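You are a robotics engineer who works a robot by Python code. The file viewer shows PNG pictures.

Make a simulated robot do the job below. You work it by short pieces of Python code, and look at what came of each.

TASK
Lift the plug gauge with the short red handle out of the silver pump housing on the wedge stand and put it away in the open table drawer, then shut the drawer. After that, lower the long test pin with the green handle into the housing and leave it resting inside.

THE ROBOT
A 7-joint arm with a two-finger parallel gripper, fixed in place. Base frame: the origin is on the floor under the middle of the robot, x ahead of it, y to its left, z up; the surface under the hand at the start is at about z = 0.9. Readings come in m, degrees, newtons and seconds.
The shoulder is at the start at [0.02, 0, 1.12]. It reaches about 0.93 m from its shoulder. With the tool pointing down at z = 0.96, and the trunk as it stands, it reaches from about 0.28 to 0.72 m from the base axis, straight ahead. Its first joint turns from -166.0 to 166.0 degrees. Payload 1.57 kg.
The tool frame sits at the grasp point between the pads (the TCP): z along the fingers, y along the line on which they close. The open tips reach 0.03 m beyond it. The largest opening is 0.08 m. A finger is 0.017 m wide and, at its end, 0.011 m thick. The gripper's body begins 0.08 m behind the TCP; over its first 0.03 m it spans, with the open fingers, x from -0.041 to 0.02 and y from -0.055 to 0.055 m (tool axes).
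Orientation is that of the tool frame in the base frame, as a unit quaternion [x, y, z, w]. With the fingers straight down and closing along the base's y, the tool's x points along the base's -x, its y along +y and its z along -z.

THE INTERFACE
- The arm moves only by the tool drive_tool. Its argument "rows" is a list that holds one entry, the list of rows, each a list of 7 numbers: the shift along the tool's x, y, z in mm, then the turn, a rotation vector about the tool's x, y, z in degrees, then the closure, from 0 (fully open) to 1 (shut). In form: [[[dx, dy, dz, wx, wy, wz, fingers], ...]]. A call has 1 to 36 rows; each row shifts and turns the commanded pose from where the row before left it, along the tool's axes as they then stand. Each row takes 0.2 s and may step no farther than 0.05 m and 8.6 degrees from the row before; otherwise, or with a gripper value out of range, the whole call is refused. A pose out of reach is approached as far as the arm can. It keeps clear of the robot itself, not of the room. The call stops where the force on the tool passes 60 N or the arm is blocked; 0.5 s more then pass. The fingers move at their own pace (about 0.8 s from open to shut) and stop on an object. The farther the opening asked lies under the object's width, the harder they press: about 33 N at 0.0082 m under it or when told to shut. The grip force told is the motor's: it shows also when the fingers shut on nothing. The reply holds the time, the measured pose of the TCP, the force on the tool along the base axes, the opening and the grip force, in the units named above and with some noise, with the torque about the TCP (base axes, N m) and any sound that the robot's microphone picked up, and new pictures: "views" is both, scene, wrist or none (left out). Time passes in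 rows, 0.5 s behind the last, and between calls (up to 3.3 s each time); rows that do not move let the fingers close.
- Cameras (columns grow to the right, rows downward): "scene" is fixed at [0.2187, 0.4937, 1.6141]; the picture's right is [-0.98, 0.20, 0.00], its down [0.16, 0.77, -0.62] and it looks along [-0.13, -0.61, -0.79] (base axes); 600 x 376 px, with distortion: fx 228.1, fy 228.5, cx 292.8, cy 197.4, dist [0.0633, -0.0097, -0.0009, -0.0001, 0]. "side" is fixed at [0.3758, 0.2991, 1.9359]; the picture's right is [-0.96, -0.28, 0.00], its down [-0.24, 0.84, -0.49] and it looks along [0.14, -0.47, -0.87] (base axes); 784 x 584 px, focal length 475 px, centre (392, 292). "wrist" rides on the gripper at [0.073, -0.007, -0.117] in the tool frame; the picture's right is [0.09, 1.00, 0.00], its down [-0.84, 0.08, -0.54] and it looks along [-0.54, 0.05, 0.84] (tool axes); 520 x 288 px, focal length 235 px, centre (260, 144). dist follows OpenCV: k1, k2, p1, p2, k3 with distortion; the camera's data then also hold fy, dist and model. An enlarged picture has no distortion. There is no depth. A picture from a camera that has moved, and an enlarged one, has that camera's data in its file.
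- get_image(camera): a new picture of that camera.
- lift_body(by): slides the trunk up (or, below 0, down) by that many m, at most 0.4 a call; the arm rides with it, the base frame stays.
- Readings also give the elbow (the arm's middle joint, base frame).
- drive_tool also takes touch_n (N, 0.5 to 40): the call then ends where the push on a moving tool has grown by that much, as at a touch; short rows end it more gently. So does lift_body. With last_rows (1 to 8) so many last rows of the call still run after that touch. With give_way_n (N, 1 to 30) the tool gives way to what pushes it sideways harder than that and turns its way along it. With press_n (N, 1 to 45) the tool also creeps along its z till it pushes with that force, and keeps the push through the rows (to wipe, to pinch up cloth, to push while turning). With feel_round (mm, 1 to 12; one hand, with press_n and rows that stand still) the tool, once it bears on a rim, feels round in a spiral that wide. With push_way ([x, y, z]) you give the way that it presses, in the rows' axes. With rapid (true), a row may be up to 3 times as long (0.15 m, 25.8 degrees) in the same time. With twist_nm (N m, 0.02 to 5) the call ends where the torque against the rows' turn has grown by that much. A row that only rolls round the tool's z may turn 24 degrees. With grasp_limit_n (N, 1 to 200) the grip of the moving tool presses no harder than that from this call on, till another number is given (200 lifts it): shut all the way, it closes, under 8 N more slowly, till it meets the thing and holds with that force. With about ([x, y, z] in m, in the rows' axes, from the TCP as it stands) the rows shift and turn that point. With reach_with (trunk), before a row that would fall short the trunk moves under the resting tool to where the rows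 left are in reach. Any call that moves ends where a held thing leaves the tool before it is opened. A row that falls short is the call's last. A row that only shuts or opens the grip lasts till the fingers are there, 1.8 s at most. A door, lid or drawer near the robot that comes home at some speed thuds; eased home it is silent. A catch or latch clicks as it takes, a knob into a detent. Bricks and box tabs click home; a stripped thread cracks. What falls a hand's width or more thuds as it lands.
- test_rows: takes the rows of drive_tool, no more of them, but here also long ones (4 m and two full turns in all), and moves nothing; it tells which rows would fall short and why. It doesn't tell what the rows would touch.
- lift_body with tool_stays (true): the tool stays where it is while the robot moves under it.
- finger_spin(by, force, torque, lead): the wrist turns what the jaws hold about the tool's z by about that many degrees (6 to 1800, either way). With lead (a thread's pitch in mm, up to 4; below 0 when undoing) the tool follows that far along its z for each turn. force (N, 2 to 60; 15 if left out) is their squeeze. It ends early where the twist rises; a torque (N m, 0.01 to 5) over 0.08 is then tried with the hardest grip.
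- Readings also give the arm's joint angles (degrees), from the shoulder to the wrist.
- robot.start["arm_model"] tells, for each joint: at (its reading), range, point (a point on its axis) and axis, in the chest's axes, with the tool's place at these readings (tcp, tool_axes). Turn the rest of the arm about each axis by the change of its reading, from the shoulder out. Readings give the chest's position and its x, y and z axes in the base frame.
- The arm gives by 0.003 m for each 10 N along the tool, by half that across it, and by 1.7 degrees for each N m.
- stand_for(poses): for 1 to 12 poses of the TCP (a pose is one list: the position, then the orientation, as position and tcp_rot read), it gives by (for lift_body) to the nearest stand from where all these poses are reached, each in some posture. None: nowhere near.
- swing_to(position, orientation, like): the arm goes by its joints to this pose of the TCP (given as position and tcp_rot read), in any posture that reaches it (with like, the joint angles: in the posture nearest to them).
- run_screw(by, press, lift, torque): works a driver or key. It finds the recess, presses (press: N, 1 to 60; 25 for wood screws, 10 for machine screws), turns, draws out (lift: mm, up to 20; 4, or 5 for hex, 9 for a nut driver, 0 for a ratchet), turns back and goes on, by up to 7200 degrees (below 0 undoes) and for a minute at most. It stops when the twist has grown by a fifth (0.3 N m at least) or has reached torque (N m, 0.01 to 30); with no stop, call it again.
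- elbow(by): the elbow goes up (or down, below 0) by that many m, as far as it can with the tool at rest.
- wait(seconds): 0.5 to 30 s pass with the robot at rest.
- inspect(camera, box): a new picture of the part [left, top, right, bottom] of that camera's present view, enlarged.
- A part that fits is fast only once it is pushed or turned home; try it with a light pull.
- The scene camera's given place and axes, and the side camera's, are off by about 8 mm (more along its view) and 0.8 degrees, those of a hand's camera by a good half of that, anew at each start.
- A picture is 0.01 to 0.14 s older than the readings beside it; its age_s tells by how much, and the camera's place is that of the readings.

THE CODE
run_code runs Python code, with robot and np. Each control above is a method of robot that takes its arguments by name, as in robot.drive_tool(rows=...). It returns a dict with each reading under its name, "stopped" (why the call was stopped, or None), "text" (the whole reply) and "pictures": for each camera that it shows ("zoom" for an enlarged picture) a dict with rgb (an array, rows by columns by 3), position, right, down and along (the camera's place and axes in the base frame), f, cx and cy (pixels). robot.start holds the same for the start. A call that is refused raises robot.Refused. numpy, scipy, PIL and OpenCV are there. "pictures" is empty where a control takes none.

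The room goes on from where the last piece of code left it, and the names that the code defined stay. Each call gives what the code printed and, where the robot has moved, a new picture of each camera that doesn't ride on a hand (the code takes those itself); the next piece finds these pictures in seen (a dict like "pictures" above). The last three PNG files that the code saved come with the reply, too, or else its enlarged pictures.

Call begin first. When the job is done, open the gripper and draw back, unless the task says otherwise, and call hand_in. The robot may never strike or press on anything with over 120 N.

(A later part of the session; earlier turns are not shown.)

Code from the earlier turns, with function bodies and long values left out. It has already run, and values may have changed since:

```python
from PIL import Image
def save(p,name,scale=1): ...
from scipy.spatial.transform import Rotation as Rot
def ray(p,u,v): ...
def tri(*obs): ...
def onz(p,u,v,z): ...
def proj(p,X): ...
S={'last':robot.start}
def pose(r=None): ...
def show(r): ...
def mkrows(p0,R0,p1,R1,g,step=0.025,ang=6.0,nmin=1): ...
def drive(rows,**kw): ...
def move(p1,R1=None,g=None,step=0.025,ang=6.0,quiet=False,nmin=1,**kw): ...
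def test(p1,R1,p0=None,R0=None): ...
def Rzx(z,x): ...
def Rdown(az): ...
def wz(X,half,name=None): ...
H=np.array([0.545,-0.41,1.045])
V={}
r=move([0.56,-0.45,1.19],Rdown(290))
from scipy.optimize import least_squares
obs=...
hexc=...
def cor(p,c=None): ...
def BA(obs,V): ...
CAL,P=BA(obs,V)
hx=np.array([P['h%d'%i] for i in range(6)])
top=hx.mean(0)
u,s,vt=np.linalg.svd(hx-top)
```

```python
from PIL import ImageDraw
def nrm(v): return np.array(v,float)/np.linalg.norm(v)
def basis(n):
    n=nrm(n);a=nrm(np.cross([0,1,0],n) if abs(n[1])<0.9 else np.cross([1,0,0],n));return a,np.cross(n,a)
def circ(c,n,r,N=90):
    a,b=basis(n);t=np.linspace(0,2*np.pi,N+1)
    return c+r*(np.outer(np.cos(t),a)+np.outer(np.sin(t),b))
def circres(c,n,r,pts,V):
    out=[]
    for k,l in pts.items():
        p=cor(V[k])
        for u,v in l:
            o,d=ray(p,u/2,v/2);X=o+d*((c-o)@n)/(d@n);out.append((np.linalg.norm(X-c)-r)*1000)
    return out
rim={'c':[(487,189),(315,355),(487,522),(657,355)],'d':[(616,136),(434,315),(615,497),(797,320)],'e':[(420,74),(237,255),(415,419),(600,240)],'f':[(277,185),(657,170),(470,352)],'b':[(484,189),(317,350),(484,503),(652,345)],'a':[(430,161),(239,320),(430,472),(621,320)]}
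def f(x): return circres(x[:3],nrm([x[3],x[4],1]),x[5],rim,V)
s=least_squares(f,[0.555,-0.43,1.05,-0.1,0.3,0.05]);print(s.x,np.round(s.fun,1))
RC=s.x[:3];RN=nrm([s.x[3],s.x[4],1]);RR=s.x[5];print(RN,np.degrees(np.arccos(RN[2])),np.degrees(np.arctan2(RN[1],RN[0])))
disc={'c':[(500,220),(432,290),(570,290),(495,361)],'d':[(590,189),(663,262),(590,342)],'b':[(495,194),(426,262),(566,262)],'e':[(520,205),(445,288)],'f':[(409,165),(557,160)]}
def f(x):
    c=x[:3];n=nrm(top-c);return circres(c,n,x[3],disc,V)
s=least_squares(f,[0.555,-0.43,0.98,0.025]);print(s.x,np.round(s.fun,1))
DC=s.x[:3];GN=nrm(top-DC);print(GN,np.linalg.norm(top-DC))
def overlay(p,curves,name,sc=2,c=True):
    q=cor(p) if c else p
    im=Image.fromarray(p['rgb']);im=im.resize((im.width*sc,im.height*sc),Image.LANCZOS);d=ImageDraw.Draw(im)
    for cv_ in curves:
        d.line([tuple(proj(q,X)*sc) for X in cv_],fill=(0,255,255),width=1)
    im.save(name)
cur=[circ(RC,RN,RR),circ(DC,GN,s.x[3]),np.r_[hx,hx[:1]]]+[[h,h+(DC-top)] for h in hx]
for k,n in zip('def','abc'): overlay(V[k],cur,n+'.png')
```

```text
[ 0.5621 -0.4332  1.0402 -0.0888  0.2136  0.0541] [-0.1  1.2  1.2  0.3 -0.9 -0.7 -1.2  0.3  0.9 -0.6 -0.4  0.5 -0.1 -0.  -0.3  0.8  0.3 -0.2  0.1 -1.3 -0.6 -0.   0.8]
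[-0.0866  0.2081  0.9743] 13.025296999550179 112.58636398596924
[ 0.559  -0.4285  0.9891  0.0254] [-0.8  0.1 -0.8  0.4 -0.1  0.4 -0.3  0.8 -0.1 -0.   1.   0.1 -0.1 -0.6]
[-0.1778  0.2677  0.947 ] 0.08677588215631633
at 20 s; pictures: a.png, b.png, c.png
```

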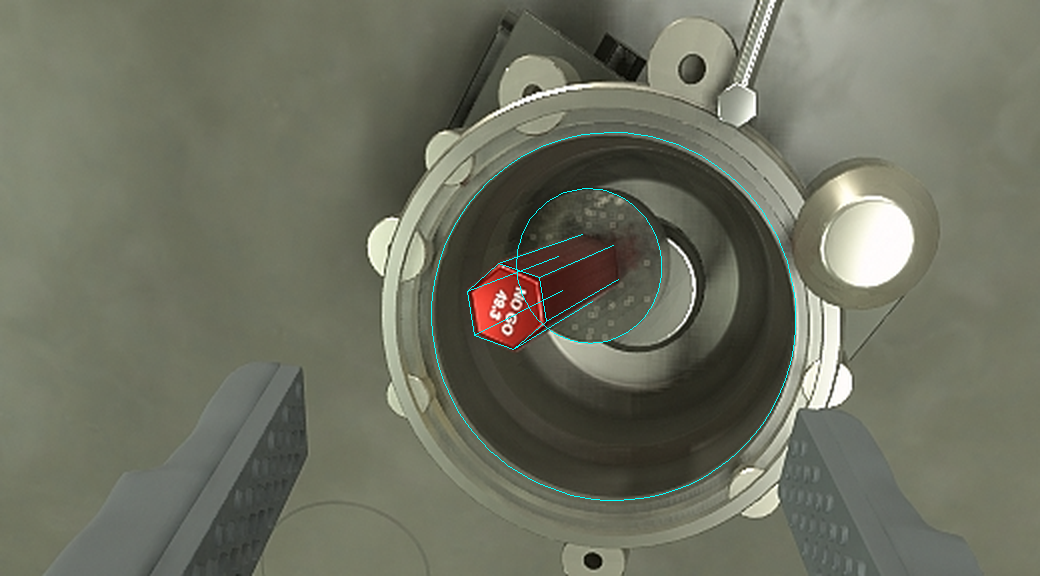

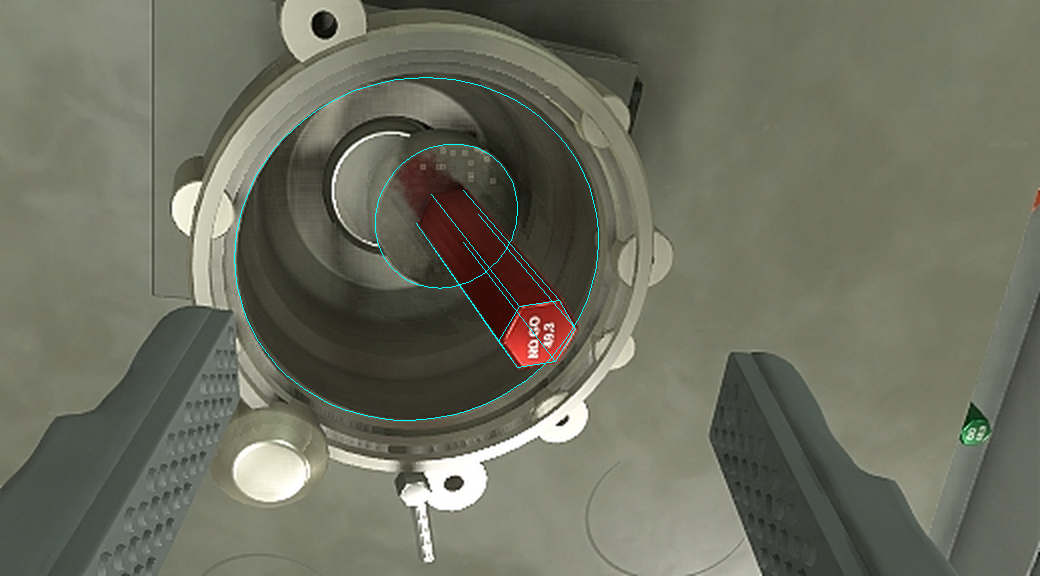

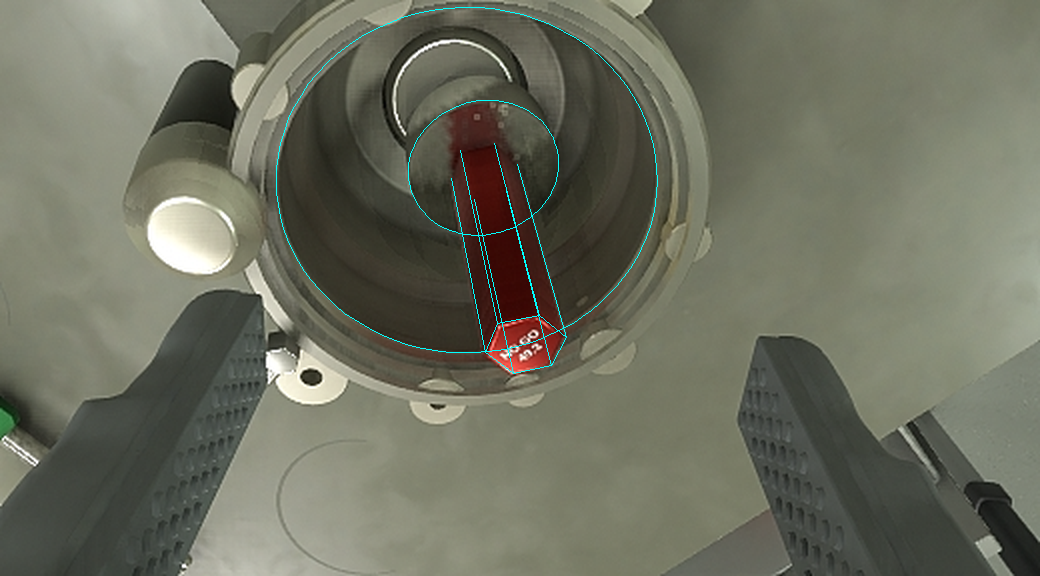

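```python
r=move([0.50,-0.38,1.22],Rdown(180),quiet=True)
r=move([0.52,-0.10,1.15],Rdown(135))
def wfull(name=None,sc=2):
    w=robot.get_image(camera='wrist')['pictures']['wrist'];w['tcp']=pose()
    if name: save(w,name,sc)
    return w
r=move([0.50,0.03,1.05],Rdown(135))
V['g']=wfull('a.png',3)
r=move([0.50,0.03,1.05],Rdown(225))
V['h']=wfull('b.png',3)
r=move([0.50,0.03,1.05],Rdown(135),quiet=True)
r=move([0.55,0.08,1.05],Rdown(45))
V['i']=wfull('c.png',3)
```

```text
t 26.4 pos [ 0.5194 -0.0989  1.15  ] F [-0.3, 0.3, 0.2] T [0.02, 0.03, 0.03] w 0.0801 gf 0.1 stop None
  q [-8.6, 37.3, -27.3, 97.0, 21.0, 50.8, 17.7] z [-0.0018  0.0008 -1.    ] x [-0.7068  0.7075  0.0018]
  > joints allow a turn about the tool's z of: [180.0, -250.0]
t 28.1 pos [0.5002 0.0309 1.0518] F [-0.2, 0.2, 0.0] T [0.03, 0.04, 0.01] w 0.0801 gf 0.1 stop None
  q [-20.2, 44.1, -21.6, 104.8, 25.9, 35.9, 27.8] z [ 0.0011 -0.0026 -1.    ] x [-0.7081  0.7061 -0.0026]
  > joints allow a turn about the tool's z of: [170.0, -270.0]
t 31.5 pos [0.5011 0.03   1.0498] F [-0.4, 0.3, 0.2] T [0.0, -0.03, 0.02] w 0.0801 gf 0.0 stop None
  q [-3.3, 42.1, 0.0, 104.8, 0.3, 33.2, -41.8] z [ 0.0003  0.0045 -1.    ] x [-0.7081 -0.7061 -0.0034]
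  > joints allow a turn about the tool's z of: [260.0, -180.0]
t 38.5 pos [0.551  0.0798 1.0494] F [0.0, 0.8, 0.5] T [0.0, -0.01, 0.0] w 0.0801 gf 0.1 stop None
  q [-36.4, 56.8, -41.8, 91.3, 46.2, 50.7, 111.7] z [-0.0045  0.0003 -1.    ] x [ 0.7081  0.7061 -0.0029]
  > joints allow a turn about the tool's z of: [70.0, -360.0]
at 38 s; pictures: scene, side, a.png, b.png, c.png
```

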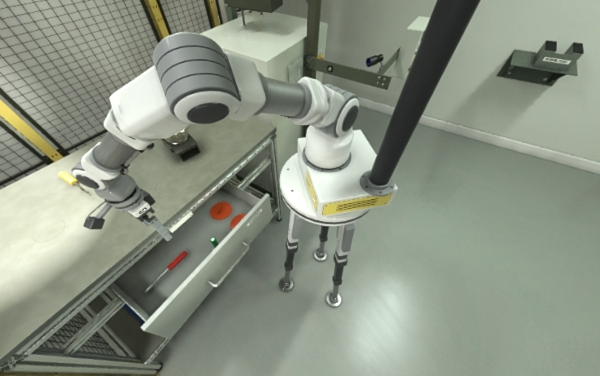

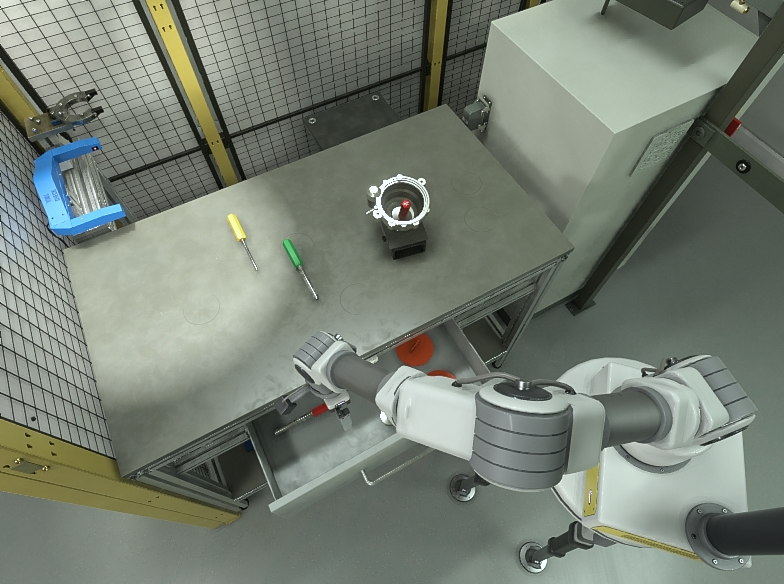

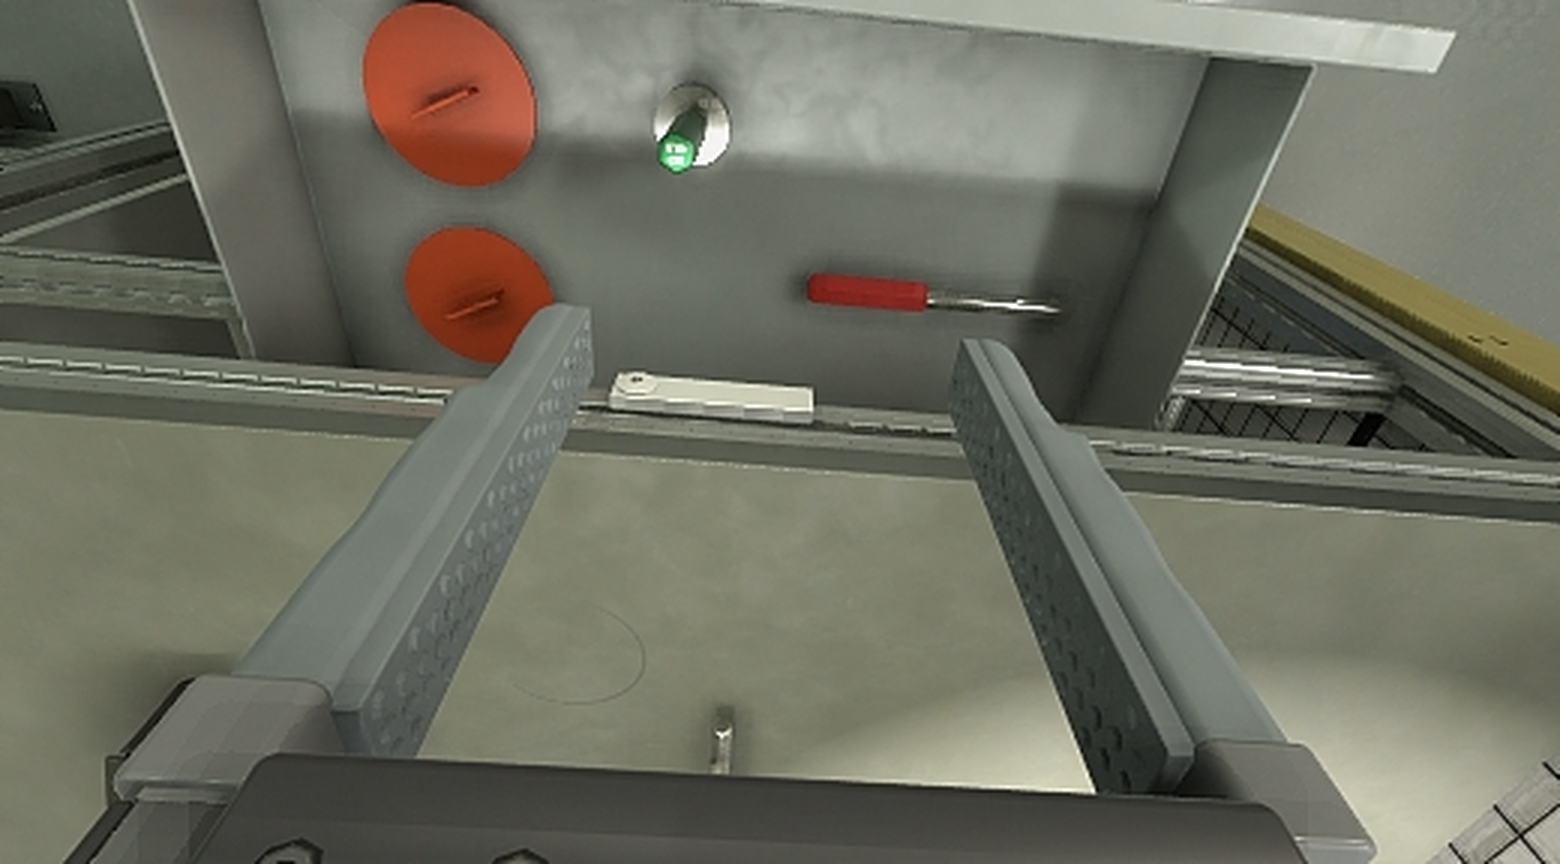

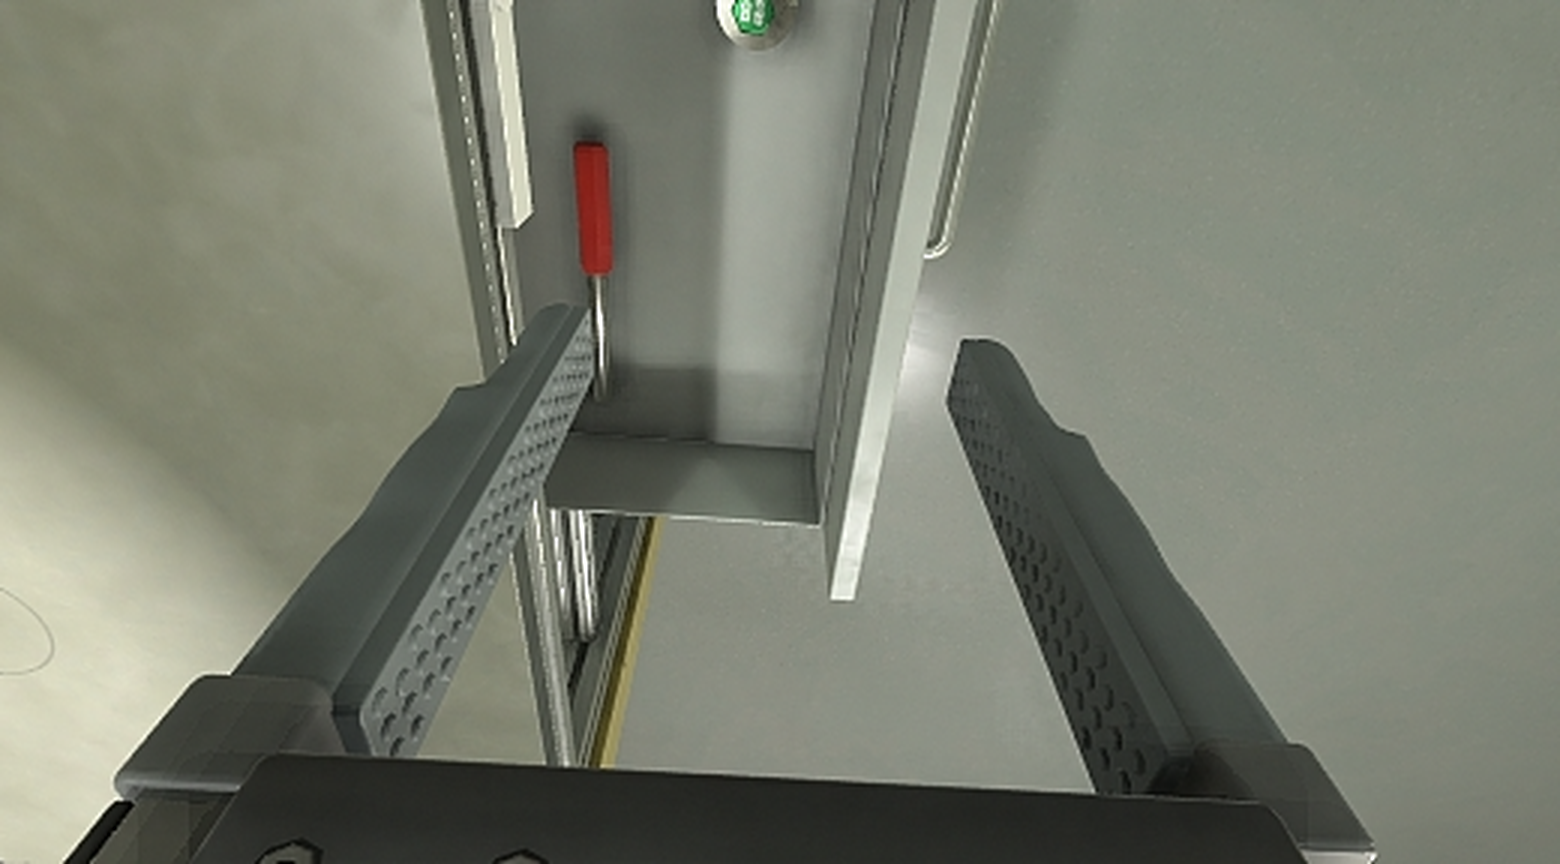

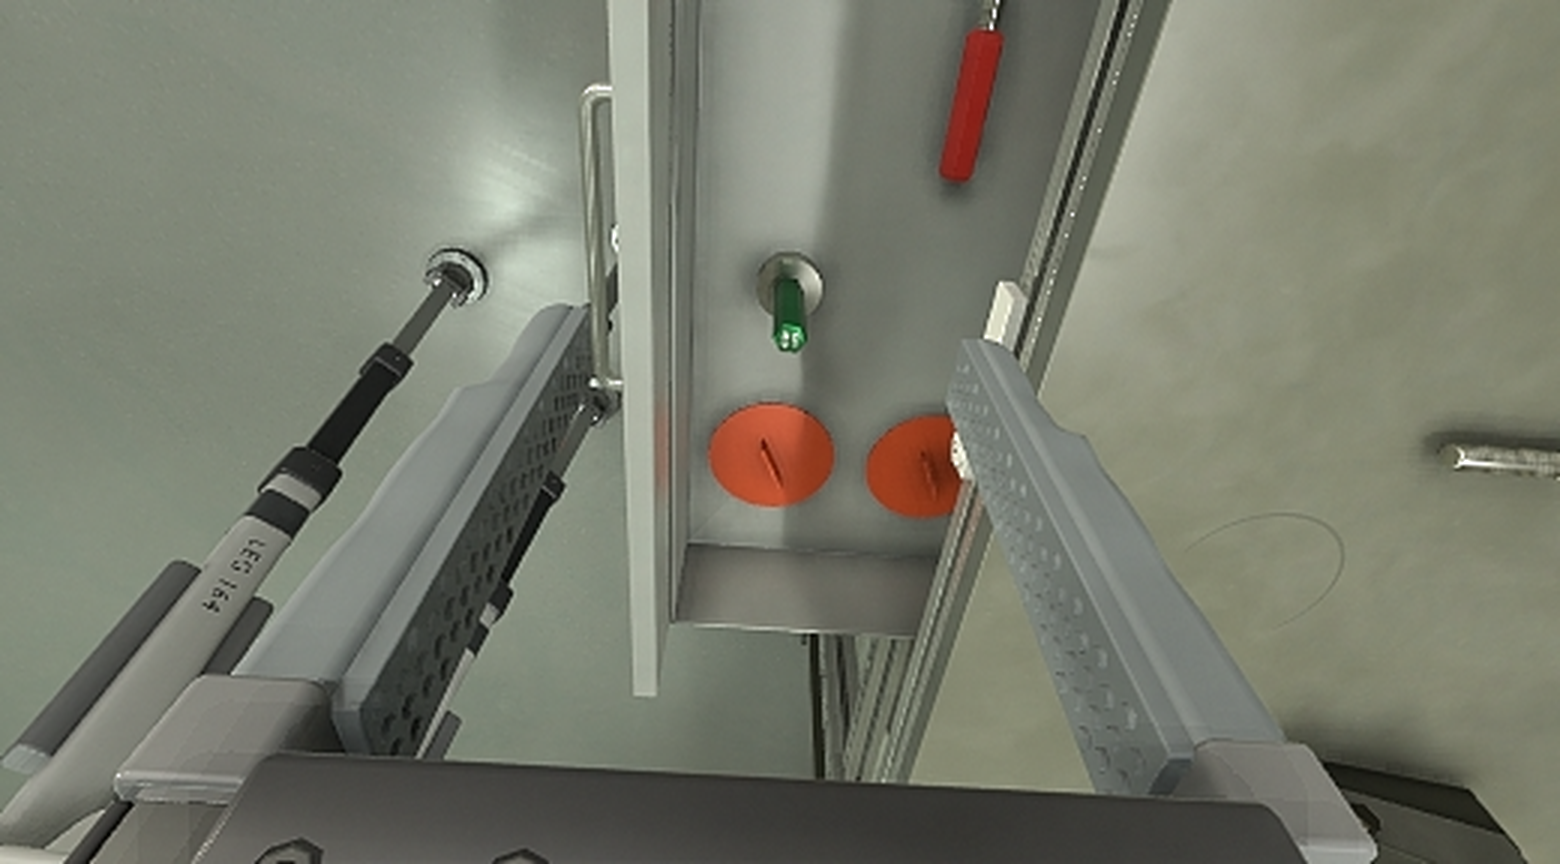

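```python
def T3(sc=3,**kw): return tri(*[(cor(V[k]),u/sc,v/sc) for k,(u,v) in kw.items()])
U=nrm([1,1,0]);W=nrm([1,-1,0])   # along the table edge, and into the table
def uw(X): return np.array([X@U,X@W,X[2]])
def XY(u,w,z): return u*U+w*W+np.array([0,0,z])
for n,kw in dict(gtop=dict(g=(676,153),h=(752,14),i=(790,338)),
  frontL_in=dict(g=(1437,72),h=(831,601)),frontL_out=dict(g=(1456,33),h=(855,601)),
  sideL_top=dict(g=(1311,67),h=(819,525)),floorL=dict(g=(1211,58),h=(814,450)),
  redend=dict(g=(809,287),h=(591,145),i=(955,180)),redneck=dict(g=(926,297),h=(596,273),i=(986,33)),
  latchend=dict(g=(813,389),h=(533,213),i=(1000,281)),cap=dict(g=(447,100),i=(771,460)),pintip=dict(g=(724,722),i=(1445,457))).items():
    X,e=T3(**kw);print(n,X,uw(X),e)
for k,(u,v) in [('g',(0,408)),('g',(760,464)),('g',(1559,521)),('h',(420,0)),('h',(483,375)),('i',(1172,0)),('i',(910,780))]:
    print(k,uw(onz(cor(V[k]),u/3,v/3,0.9)))
for k,(u,v) in [('i',(634,695)),('i',(657,695)),('i',(608,0)),('i',(648,0)),('h',(935,0)),('h',(975,0)),('h',(831,601)),('h',(855,601))]:
    print(k,uw(onz(cor(V[k]),u/3,v/3,0.815)))
```

```text
gtop [ 0.4731 -0.0225  0.7379] [0.3187 0.3505 0.7379] [0.0009, 0.0014, 0.0006]
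frontL_in [0.6665 0.2937 0.7995] [0.6789 0.2636 0.7995] [0.0004, 0.0004]
frontL_out [0.6514 0.3014 0.8036] [0.6737 0.2475 0.8036] [0.001, 0.001]
sideL_top [0.6642 0.2826 0.726 ] [0.6695 0.2698 0.726 ] [0.0, 0.0]
floorL [0.6585 0.2727 0.6377] [0.6585 0.2728 0.6377] [0.002, 0.002]
redend [ 0.6147 -0.0324  0.6495] [0.4117 0.4576 0.6495] [0.0012, 0.0006, 0.0007]
redneck [0.6784 0.0331 0.6508] [0.5031 0.4563 0.6508] [0.0017, 0.0018, 0.0009]
latchend [ 0.6001 -0.027   0.8343] [0.4052 0.4434 0.8343] [0.0009, 0.0007, 0.0004]
cap [ 0.3556 -0.1422  0.6416] [0.1509 0.352  0.6416] [0.0, 0.0]
pintip [ 0.7089 -0.1802  0.9128] [0.3739 0.6287 0.9128] [0.0006, 0.0006]
g [0.0423 0.4534 0.9   ]
g [0.3792 0.4494 0.9   ]
g [0.7756 0.4435 0.9   ]
h [0.3193 0.453  0.9   ]
h [0.4552 0.4502 0.9   ]
i [0.5256 0.4487 0.9   ]
i [0.0852 0.4536 0.9   ]
i [0.0381 0.2575 0.815 ]
i [0.04   0.2754 0.815 ]
i [0.5031 0.2508 0.815 ]
i [0.5049 0.2677 0.815 ]
h [0.3032 0.273  0.815 ]
h [0.3015 0.2562 0.815 ]
h [0.6625 0.2667 0.815 ]
h [0.6608 0.25   0.815 ]
at 38 s; pictures: none, as the robot has not moved
```

```python
r=move([0.52,-0.05,1.2],Rdown(135),quiet=True)
r=move([0.50,-0.34,1.2],Rdown(139.5),quiet=True)
vx=(hx[3]-hx[0])+(hx[2]-hx[1])*2+(hx[4]-hx[5])*2
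Rg=Rzx(-GN,vx);print(Rg.as_matrix())
r=move(top+GN*0.06,Rg,g=0.45,quiet=True)
r=move(top+GN*0.06,Rg)
V['j']=wz(top,75)
p,R=pose()
overlay(V['j'],cur,'a.png')
print(R.inv().apply(top-p))
```

```text
[[-0.7328  0.6568  0.1778]
 [ 0.6062  0.7489 -0.2677]
 [-0.309  -0.0884 -0.947 ]]
t 46.7 pos [ 0.5319 -0.3902  1.1274] F [0.7, -0.5, 0.6] T [0.01, 0.02, 0.03] w 0.044 gf 0.1 stop None
  q [16.2, 50.5, -30.7, 80.5, 26.6, 38.2, -11.7] z [ 0.176  -0.2647 -0.9481] x [-0.7336  0.607  -0.3056]
  > joints allow a turn about the tool's z of: [200.0, -210.0]
[-0.0006  0.0013  0.0592]
at 47 s; pictures: scene, side, a.png
```

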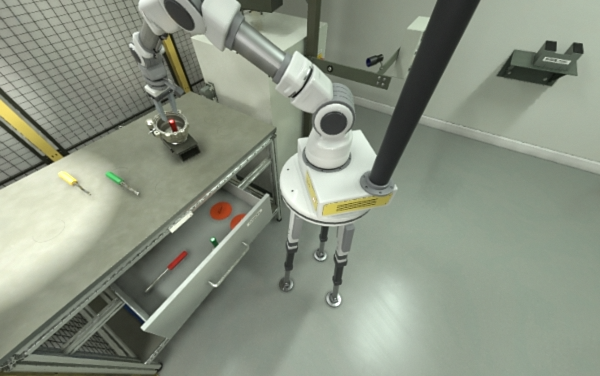

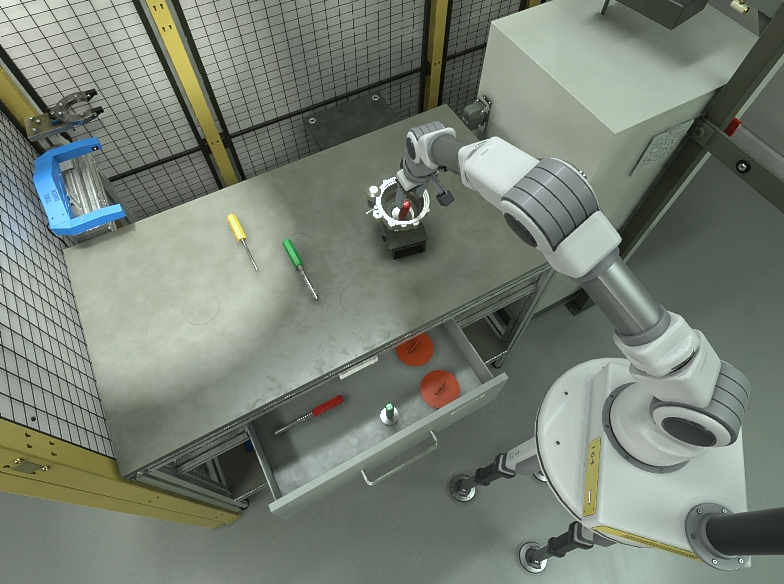

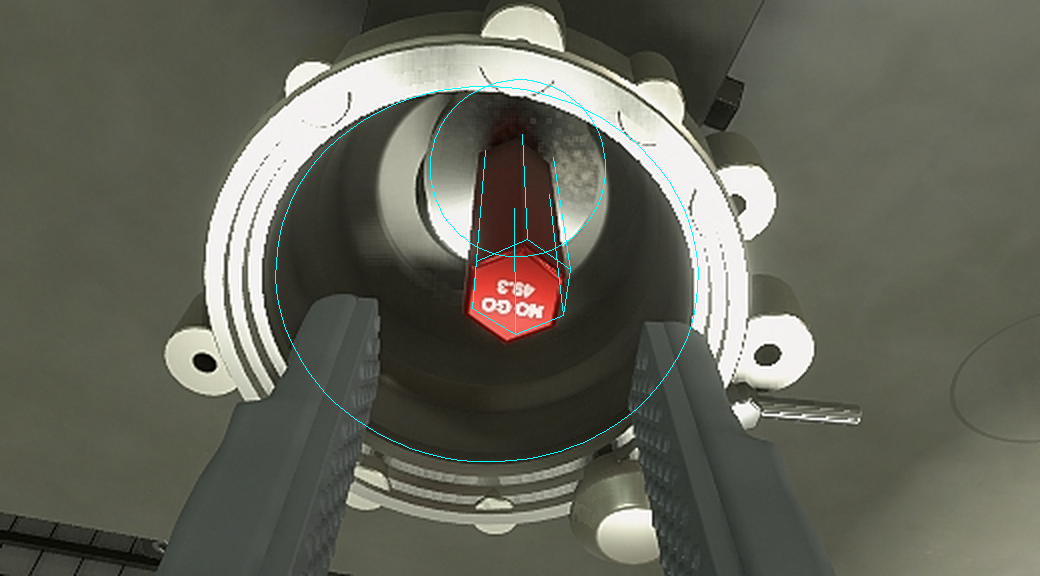

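```python
for i,c in enumerate([(507,341),(467,314),(471,269),(521,248),(562,278),(559,321)]): obs['h%d'%i]['j']=c
obs['L1']['j']=(767,354);obs['L2']['j']=(204,362)
CAL,P=BA(obs,V)
hx=np.array([P['h%d'%i] for i in range(6)]);top2=hx.mean(0);print(top2,top)
p,R=pose();print(R.inv().apply(top2-p))
q=cor(V['j'])
for sy in(-1,1):
    print([proj(q,p+R.apply([sx*0.0085,sy*0.022,0.03]))*2 for sx in (1,-1)])
top=top2
r=move(top+GN*0.025,Rg,g=0.5,step=0.01,touch_n=5)
V['k']=wz(top,80);overlay(V['k'],[np.r_[hx,hx[:1]]],'a.png')
```

```text
cal [-0.0348  2.4817 -2.4062] [ 0.0116  0.2232 -0.5178] sd [0.5133 1.3325 1.9235] [0.1429 0.0979 0.1614] rms 0.9345756221823215 max 3.517473555654931
[ 0.5435 -0.4054  1.0769] [ 0.5436 -0.4052  1.0713]
[-0.0023  0.0007  0.054 ]
[array([395.3856, 281.9002]), array([392.594 , 366.1364])]
[array([638.6206, 305.3865]), array([622.9281, 387.2162])]
t 48.2 pos [ 0.5398 -0.3997  1.1004] F [-0.3, 0.3, 0.3] T [-0.01, 0.0, 0.0] w 0.04 gf 0.0 stop None
  q [17.9, 54.5, -29.4, 77.4, 27.3, 37.1, -11.7] z [ 0.176  -0.2647 -0.9481] x [-0.7336  0.607  -0.3056]
  > joints allow a turn about the tool's z of: [200.0, -210.0]
at 48 s; pictures: scene, side, a.png
```

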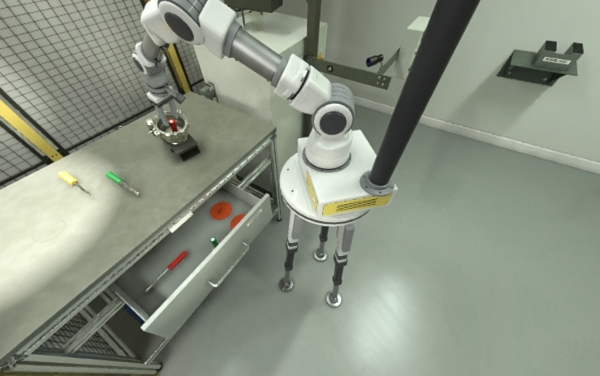

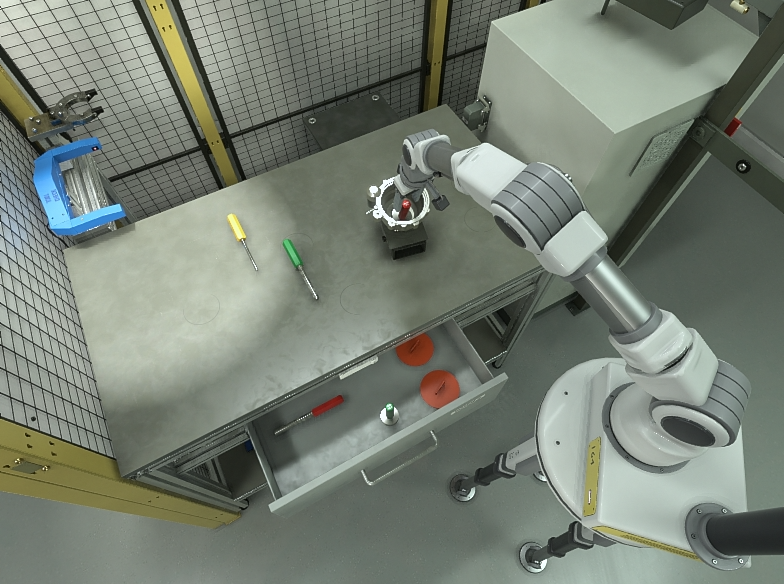

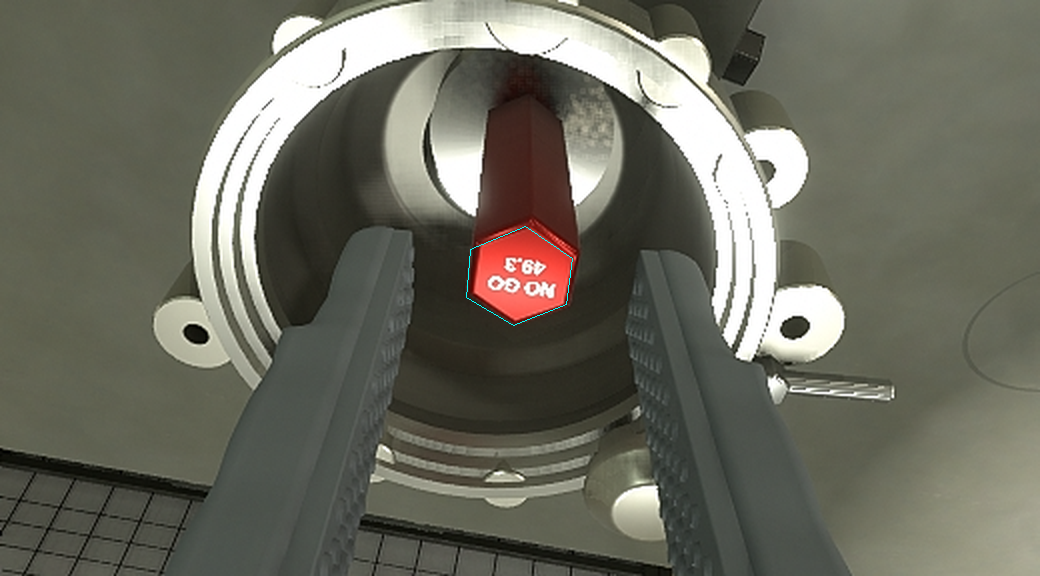

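```python
r=move(top-GN*0.008,Rg,g=0.55,step=0.01,touch_n=4)
if not r['stopped']:
    r=drive([[0,0,0,0,0,0,g] for g in (0.6,0.65,0.7,0.75,0.8,0.9,1,1,1,1)]);show(r)
V['l']=wfull('a.png',2)
```

```text
t 49.9 pos [ 0.5462 -0.4076  1.0691] F [-0.3, -0.5, -0.1] T [0.03, 0.0, 0.03] w 0.036 gf 0.1 stop None
  q [19.2, 58.2, -27.9, 75.7, 28.1, 34.1, -12.0] z [ 0.1812 -0.2728 -0.9449] x [-0.7314  0.6049 -0.3149]
  > joints allow a turn about the tool's z of: [200.0, -210.0]
t 52.4 pos [ 0.546  -0.4078  1.0693] F [0.9, -0.5, -0.2] T [-0.04, 0.01, 0.01] w 0.0224 gf 32.8 stop None
  q [19.4, 58.2, -27.8, 75.6, 28.2, 34.4, -12.1] z [ 0.1826 -0.2692 -0.9456] x [-0.7313  0.6057 -0.3137]
  > mean force: [-0.1, -0.47, -0.01]
  > joints allow a turn about the tool's z of: [200.0, -210.0]
at 52 s; pictures: scene, side, a.png
```

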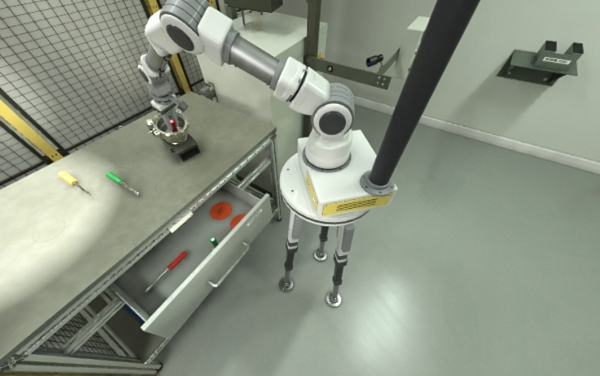

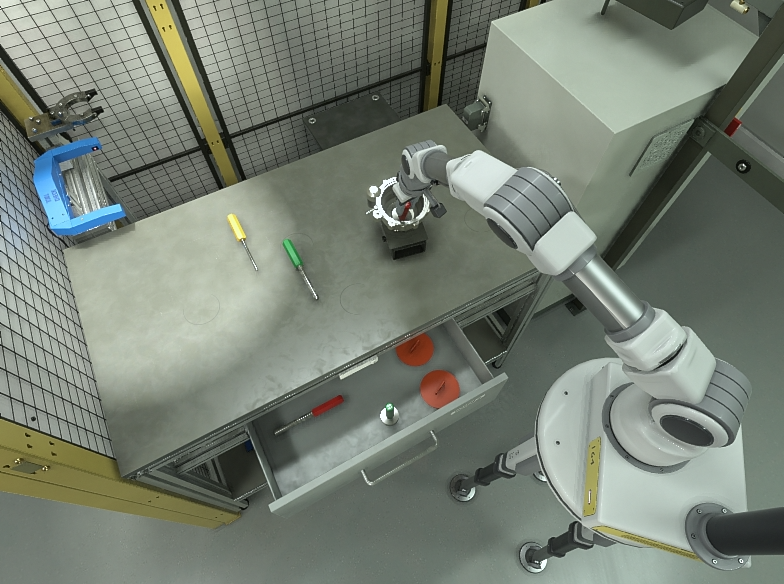

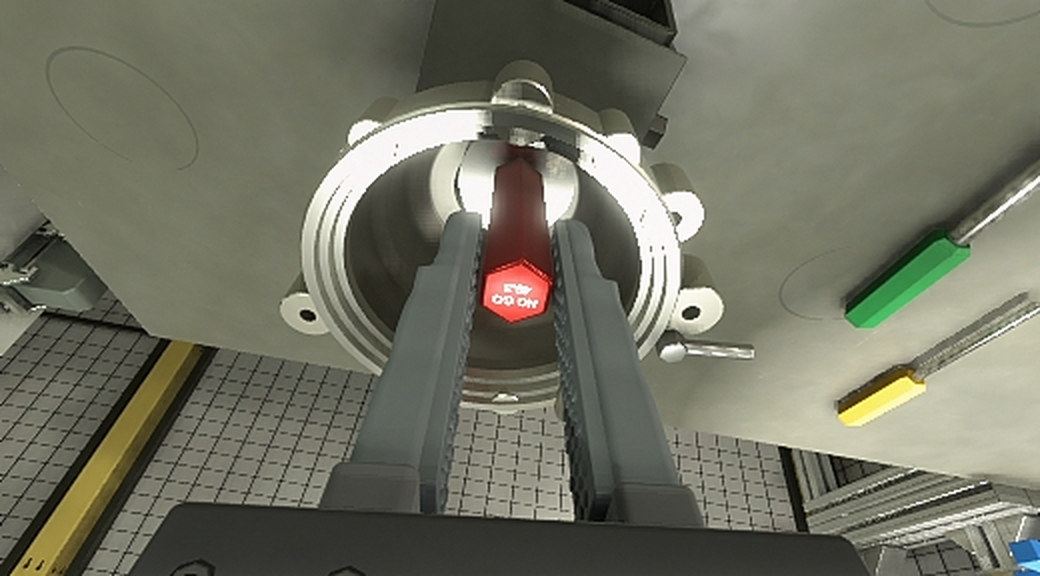

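```python
p,R=pose()
q=cor(V['l']);print(proj(q,top)*2,R.inv().apply(top-p), proj(q,p)*2)
upv=nrm([-0.09,0.13,0.98])
r=move(p+upv*0.015,step=0.004,touch_n=10)
r=robot.wait(seconds=1);S['last']=r;show(r)
V['m']=wfull('a.png',2)
```

```text
[514.9225 294.4815] [ 0.0009 -0.0005 -0.0083] [516.4533 282.0123]
t 53.7 pos [ 0.544  -0.4053  1.0832] F [-0.5, -0.3, -3.5] T [0.09, 0.04, 0.02] w 0.0224 gf 32.5 stop None
  q [18.8, 56.6, -28.5, 76.0, 27.4, 35.7, -11.6] z [ 0.1783 -0.2741 -0.945 ] x [-0.7307  0.6063 -0.3137]
  > joints allow a turn about the tool's z of: [200.0, -210.0]
t 54.7 pos [ 0.5441 -0.4053  1.0827] F [-0.2, -0.2, -3.6] T [0.06, 0.01, 0.01] w 0.0224 gf 31.7 stop None
  q [18.8, 56.6, -28.5, 76.0, 27.5, 35.7, -11.6] z [ 0.1783 -0.2741 -0.945 ] x [-0.7307  0.6063 -0.3137]
  > mean force: [0.25, -0.2, -3.24]
at 55 s; pictures: scene, side, a.png
```

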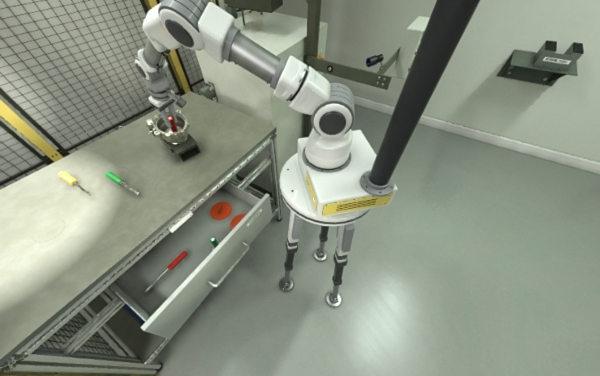

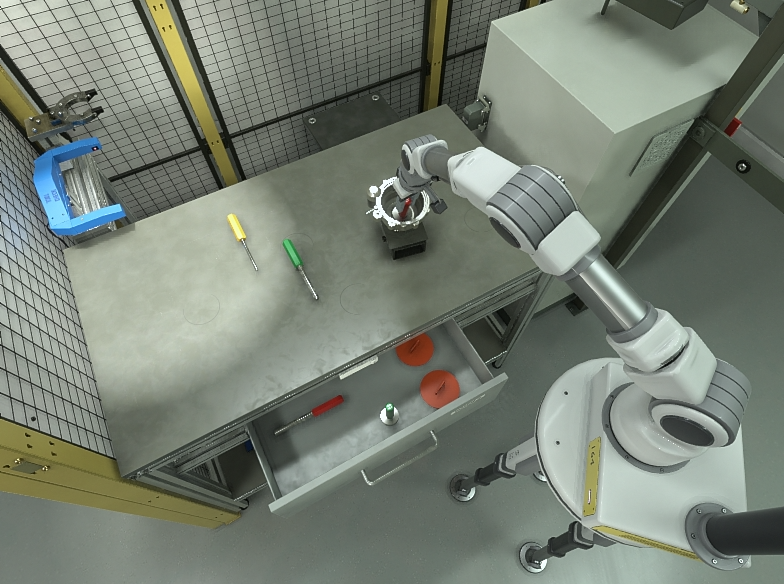

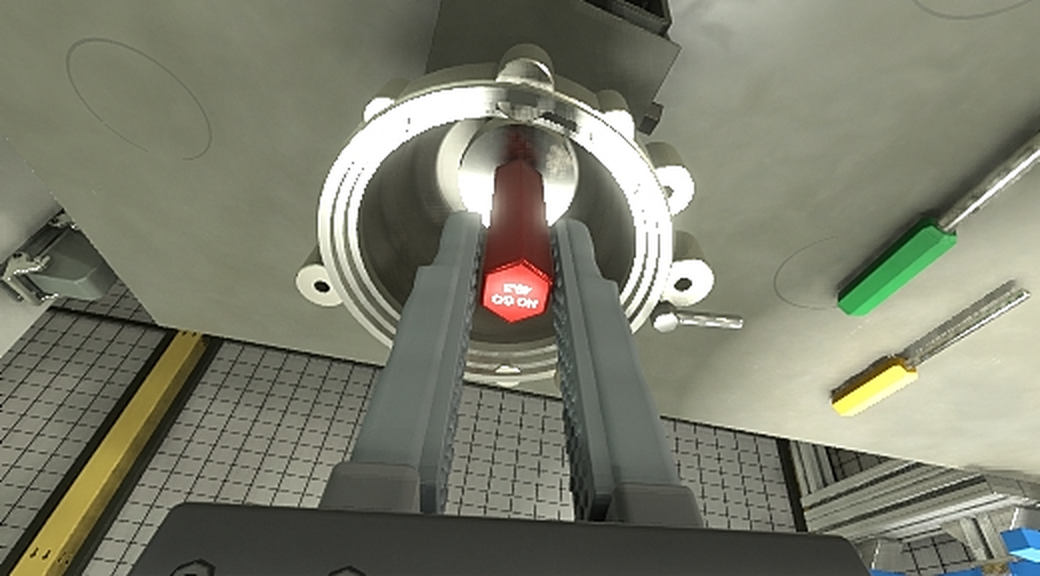

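```python
p,R=pose()
r=move(p+np.array([0,0,0.135]),step=0.01,touch_n=6)
if not r['stopped']:
    r=move([0.52,-0.36,1.24],Rdown(139.5),step=0.012,ang=3)
V['n']=wfull('a.png',2)
z=robot.inspect(camera='side',box=[360,130,480,260])['pictures']['zoom'];save(z,'b.png')
z=robot.inspect(camera='scene',box=[110,50,230,170])['pictures']['zoom'];save(z,'c.png',2)
```

```text
t 60.5 pos [ 0.5429 -0.4044  1.2181] F [0.5, 0.2, -4.1] T [0.07, 0.03, 0.02] w 0.0224 gf 32.5 stop None
  q [17.0, 46.4, -32.8, 71.5, 22.2, 50.1, -8.6] z [ 0.1765 -0.2735 -0.9455] x [-0.7312  0.6067 -0.312 ]
  > joints allow a turn about the tool's z of: [200.0, -200.0]
t 62.3 pos [ 0.5203 -0.361   1.2403] F [-0.2, 0.3, -2.5] T [-0.02, 0.0, 0.01] w 0.0224 gf 32.6 stop None
  q [21.3, 47.8, -29.6, 61.1, 22.5, 75.8, -7.8] z [ 0.0082 -0.0009 -1.    ] x [-0.7662  0.6426 -0.0068]
  > joints allow a turn about the tool's z of: [190.0, -180.0]
at 62 s; pictures: scene, side, a.png, b.png, c.png
```

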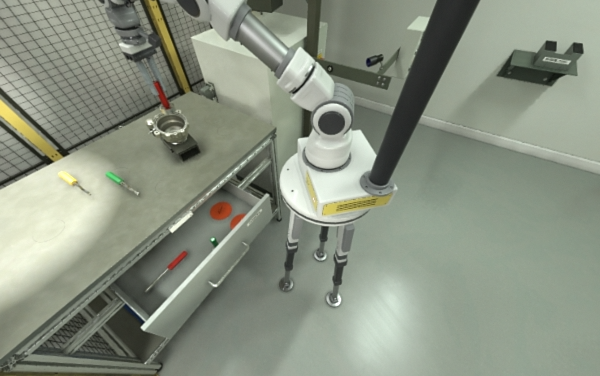

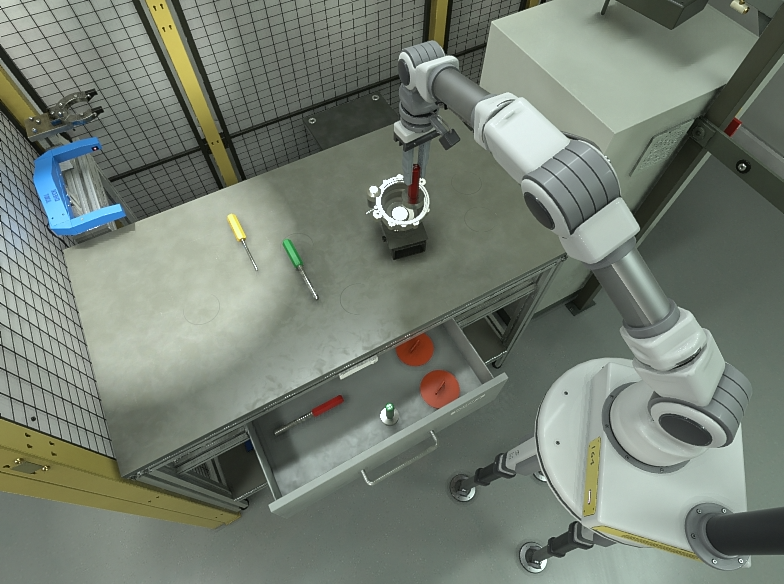

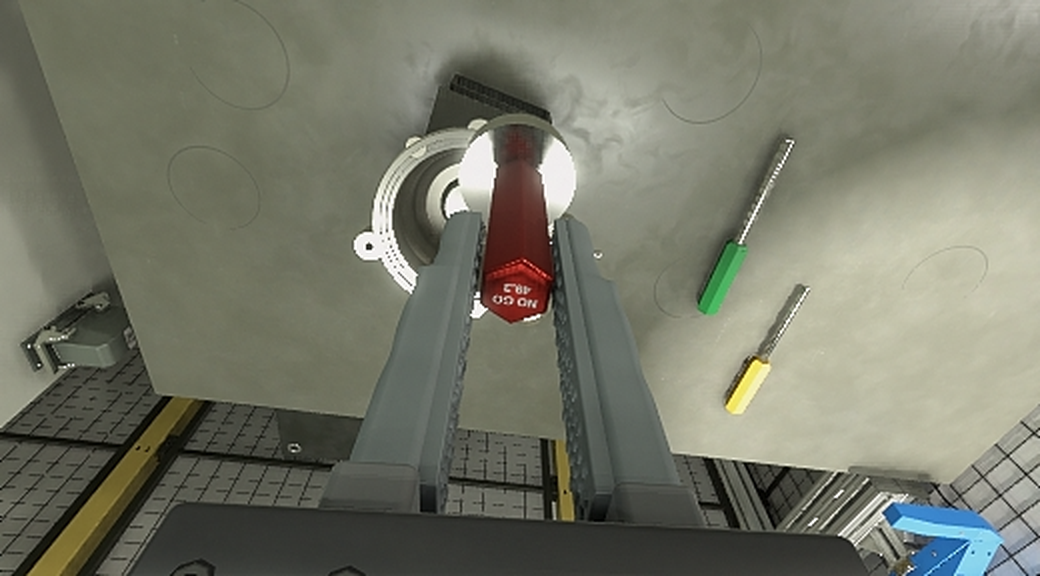

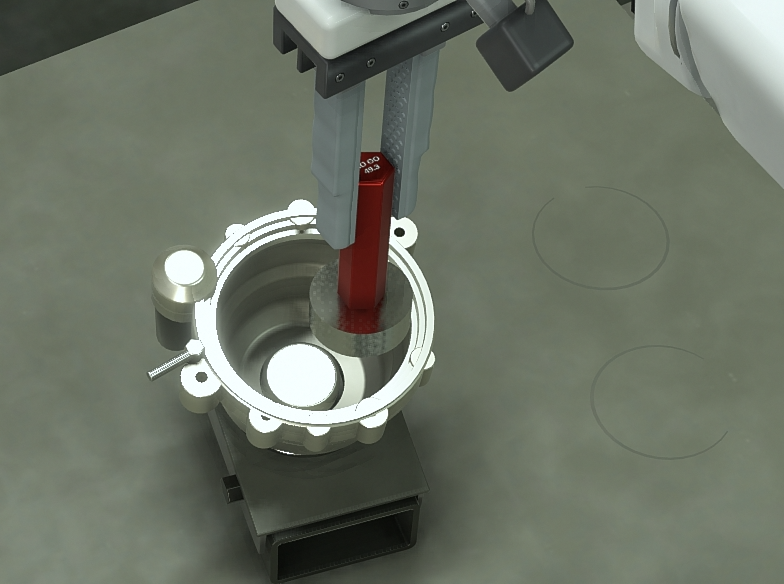

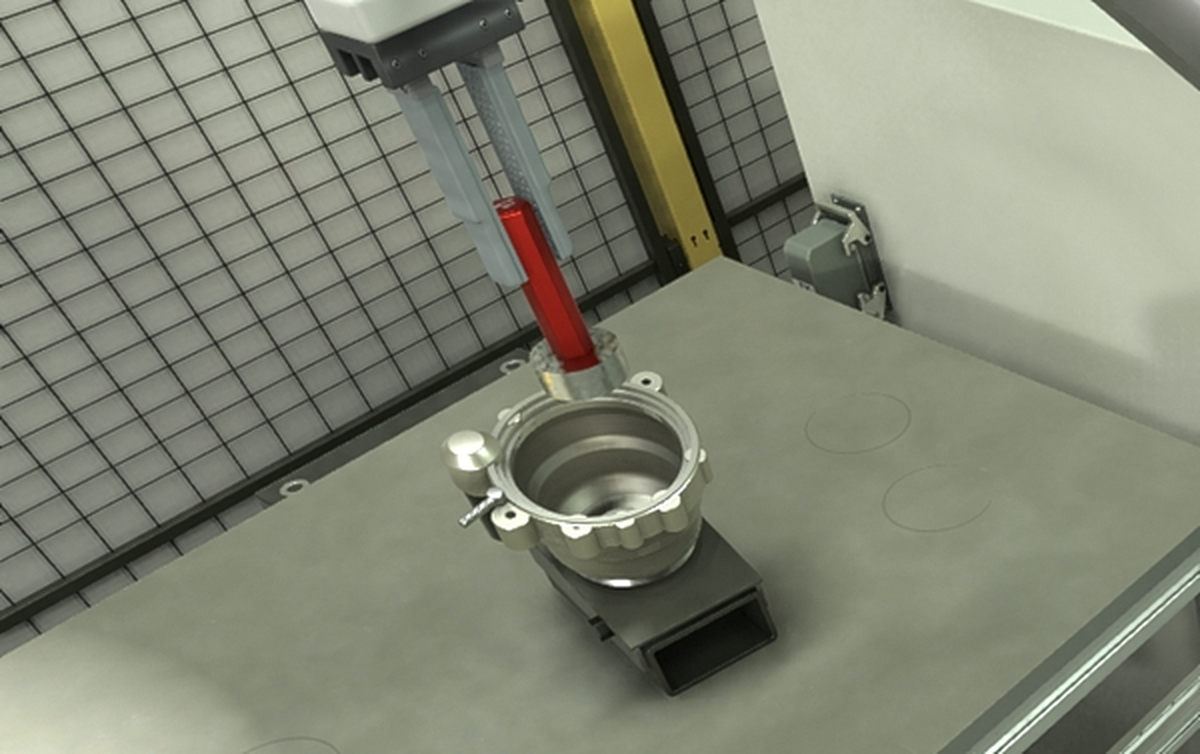

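```python
p,R=pose()
z=wz(p+R.apply([0,0,0.05]),60);V['o']=z
ax=R.apply([0,0,1])
overlay(z,[circ(p+ax*0.079,ax,0.02465),circ(p+ax*0.097,ax,0.02465),circ(p-ax*0.008,ax,0.0115)],'a.png')
spot=XY(0.44,0.355,0)
r=move([0.53,-0.15,1.2],Rdown(180),step=0.02,ang=4,quiet=True)
r=move(spot+[0,0,1.1],Rdown(225),step=0.02,ang=4)
r=robot.lift_body(by=-0.15,tool_stays=True);S['last']=r;show(r)
test(spot+[0,0,0.72],Rdown(225))
```

```text
t 67.7 pos [0.5619 0.058  1.0991] F [0.0, 0.5, -4.4] T [0.01, 0.02, -0.01] w 0.0224 gf 32.0 stop None
  q [-11.6, 44.4, -7.8, 89.0, 7.3, 47.3, -44.3] z [-0.0018 -0.0008 -1.    ] x [-0.7023 -0.7119  0.0018]
  > joints allow a turn about the tool's z of: [250.0, -170.0]
t 70.5 pos [0.5625 0.059  1.0999] F [0.0, -0.1, -3.3] T [0.0, 0.01, -0.02] w 0.0224 gf 32.0 stop None
  q [-13.2, 32.6, -10.4, 81.8, 6.0, 66.2, -43.2] z [ 0.  0. -1.] x [-0.7036 -0.7106 -0.    ]
every row is in reach
at 71 s; pictures: scene, side, a.png
```

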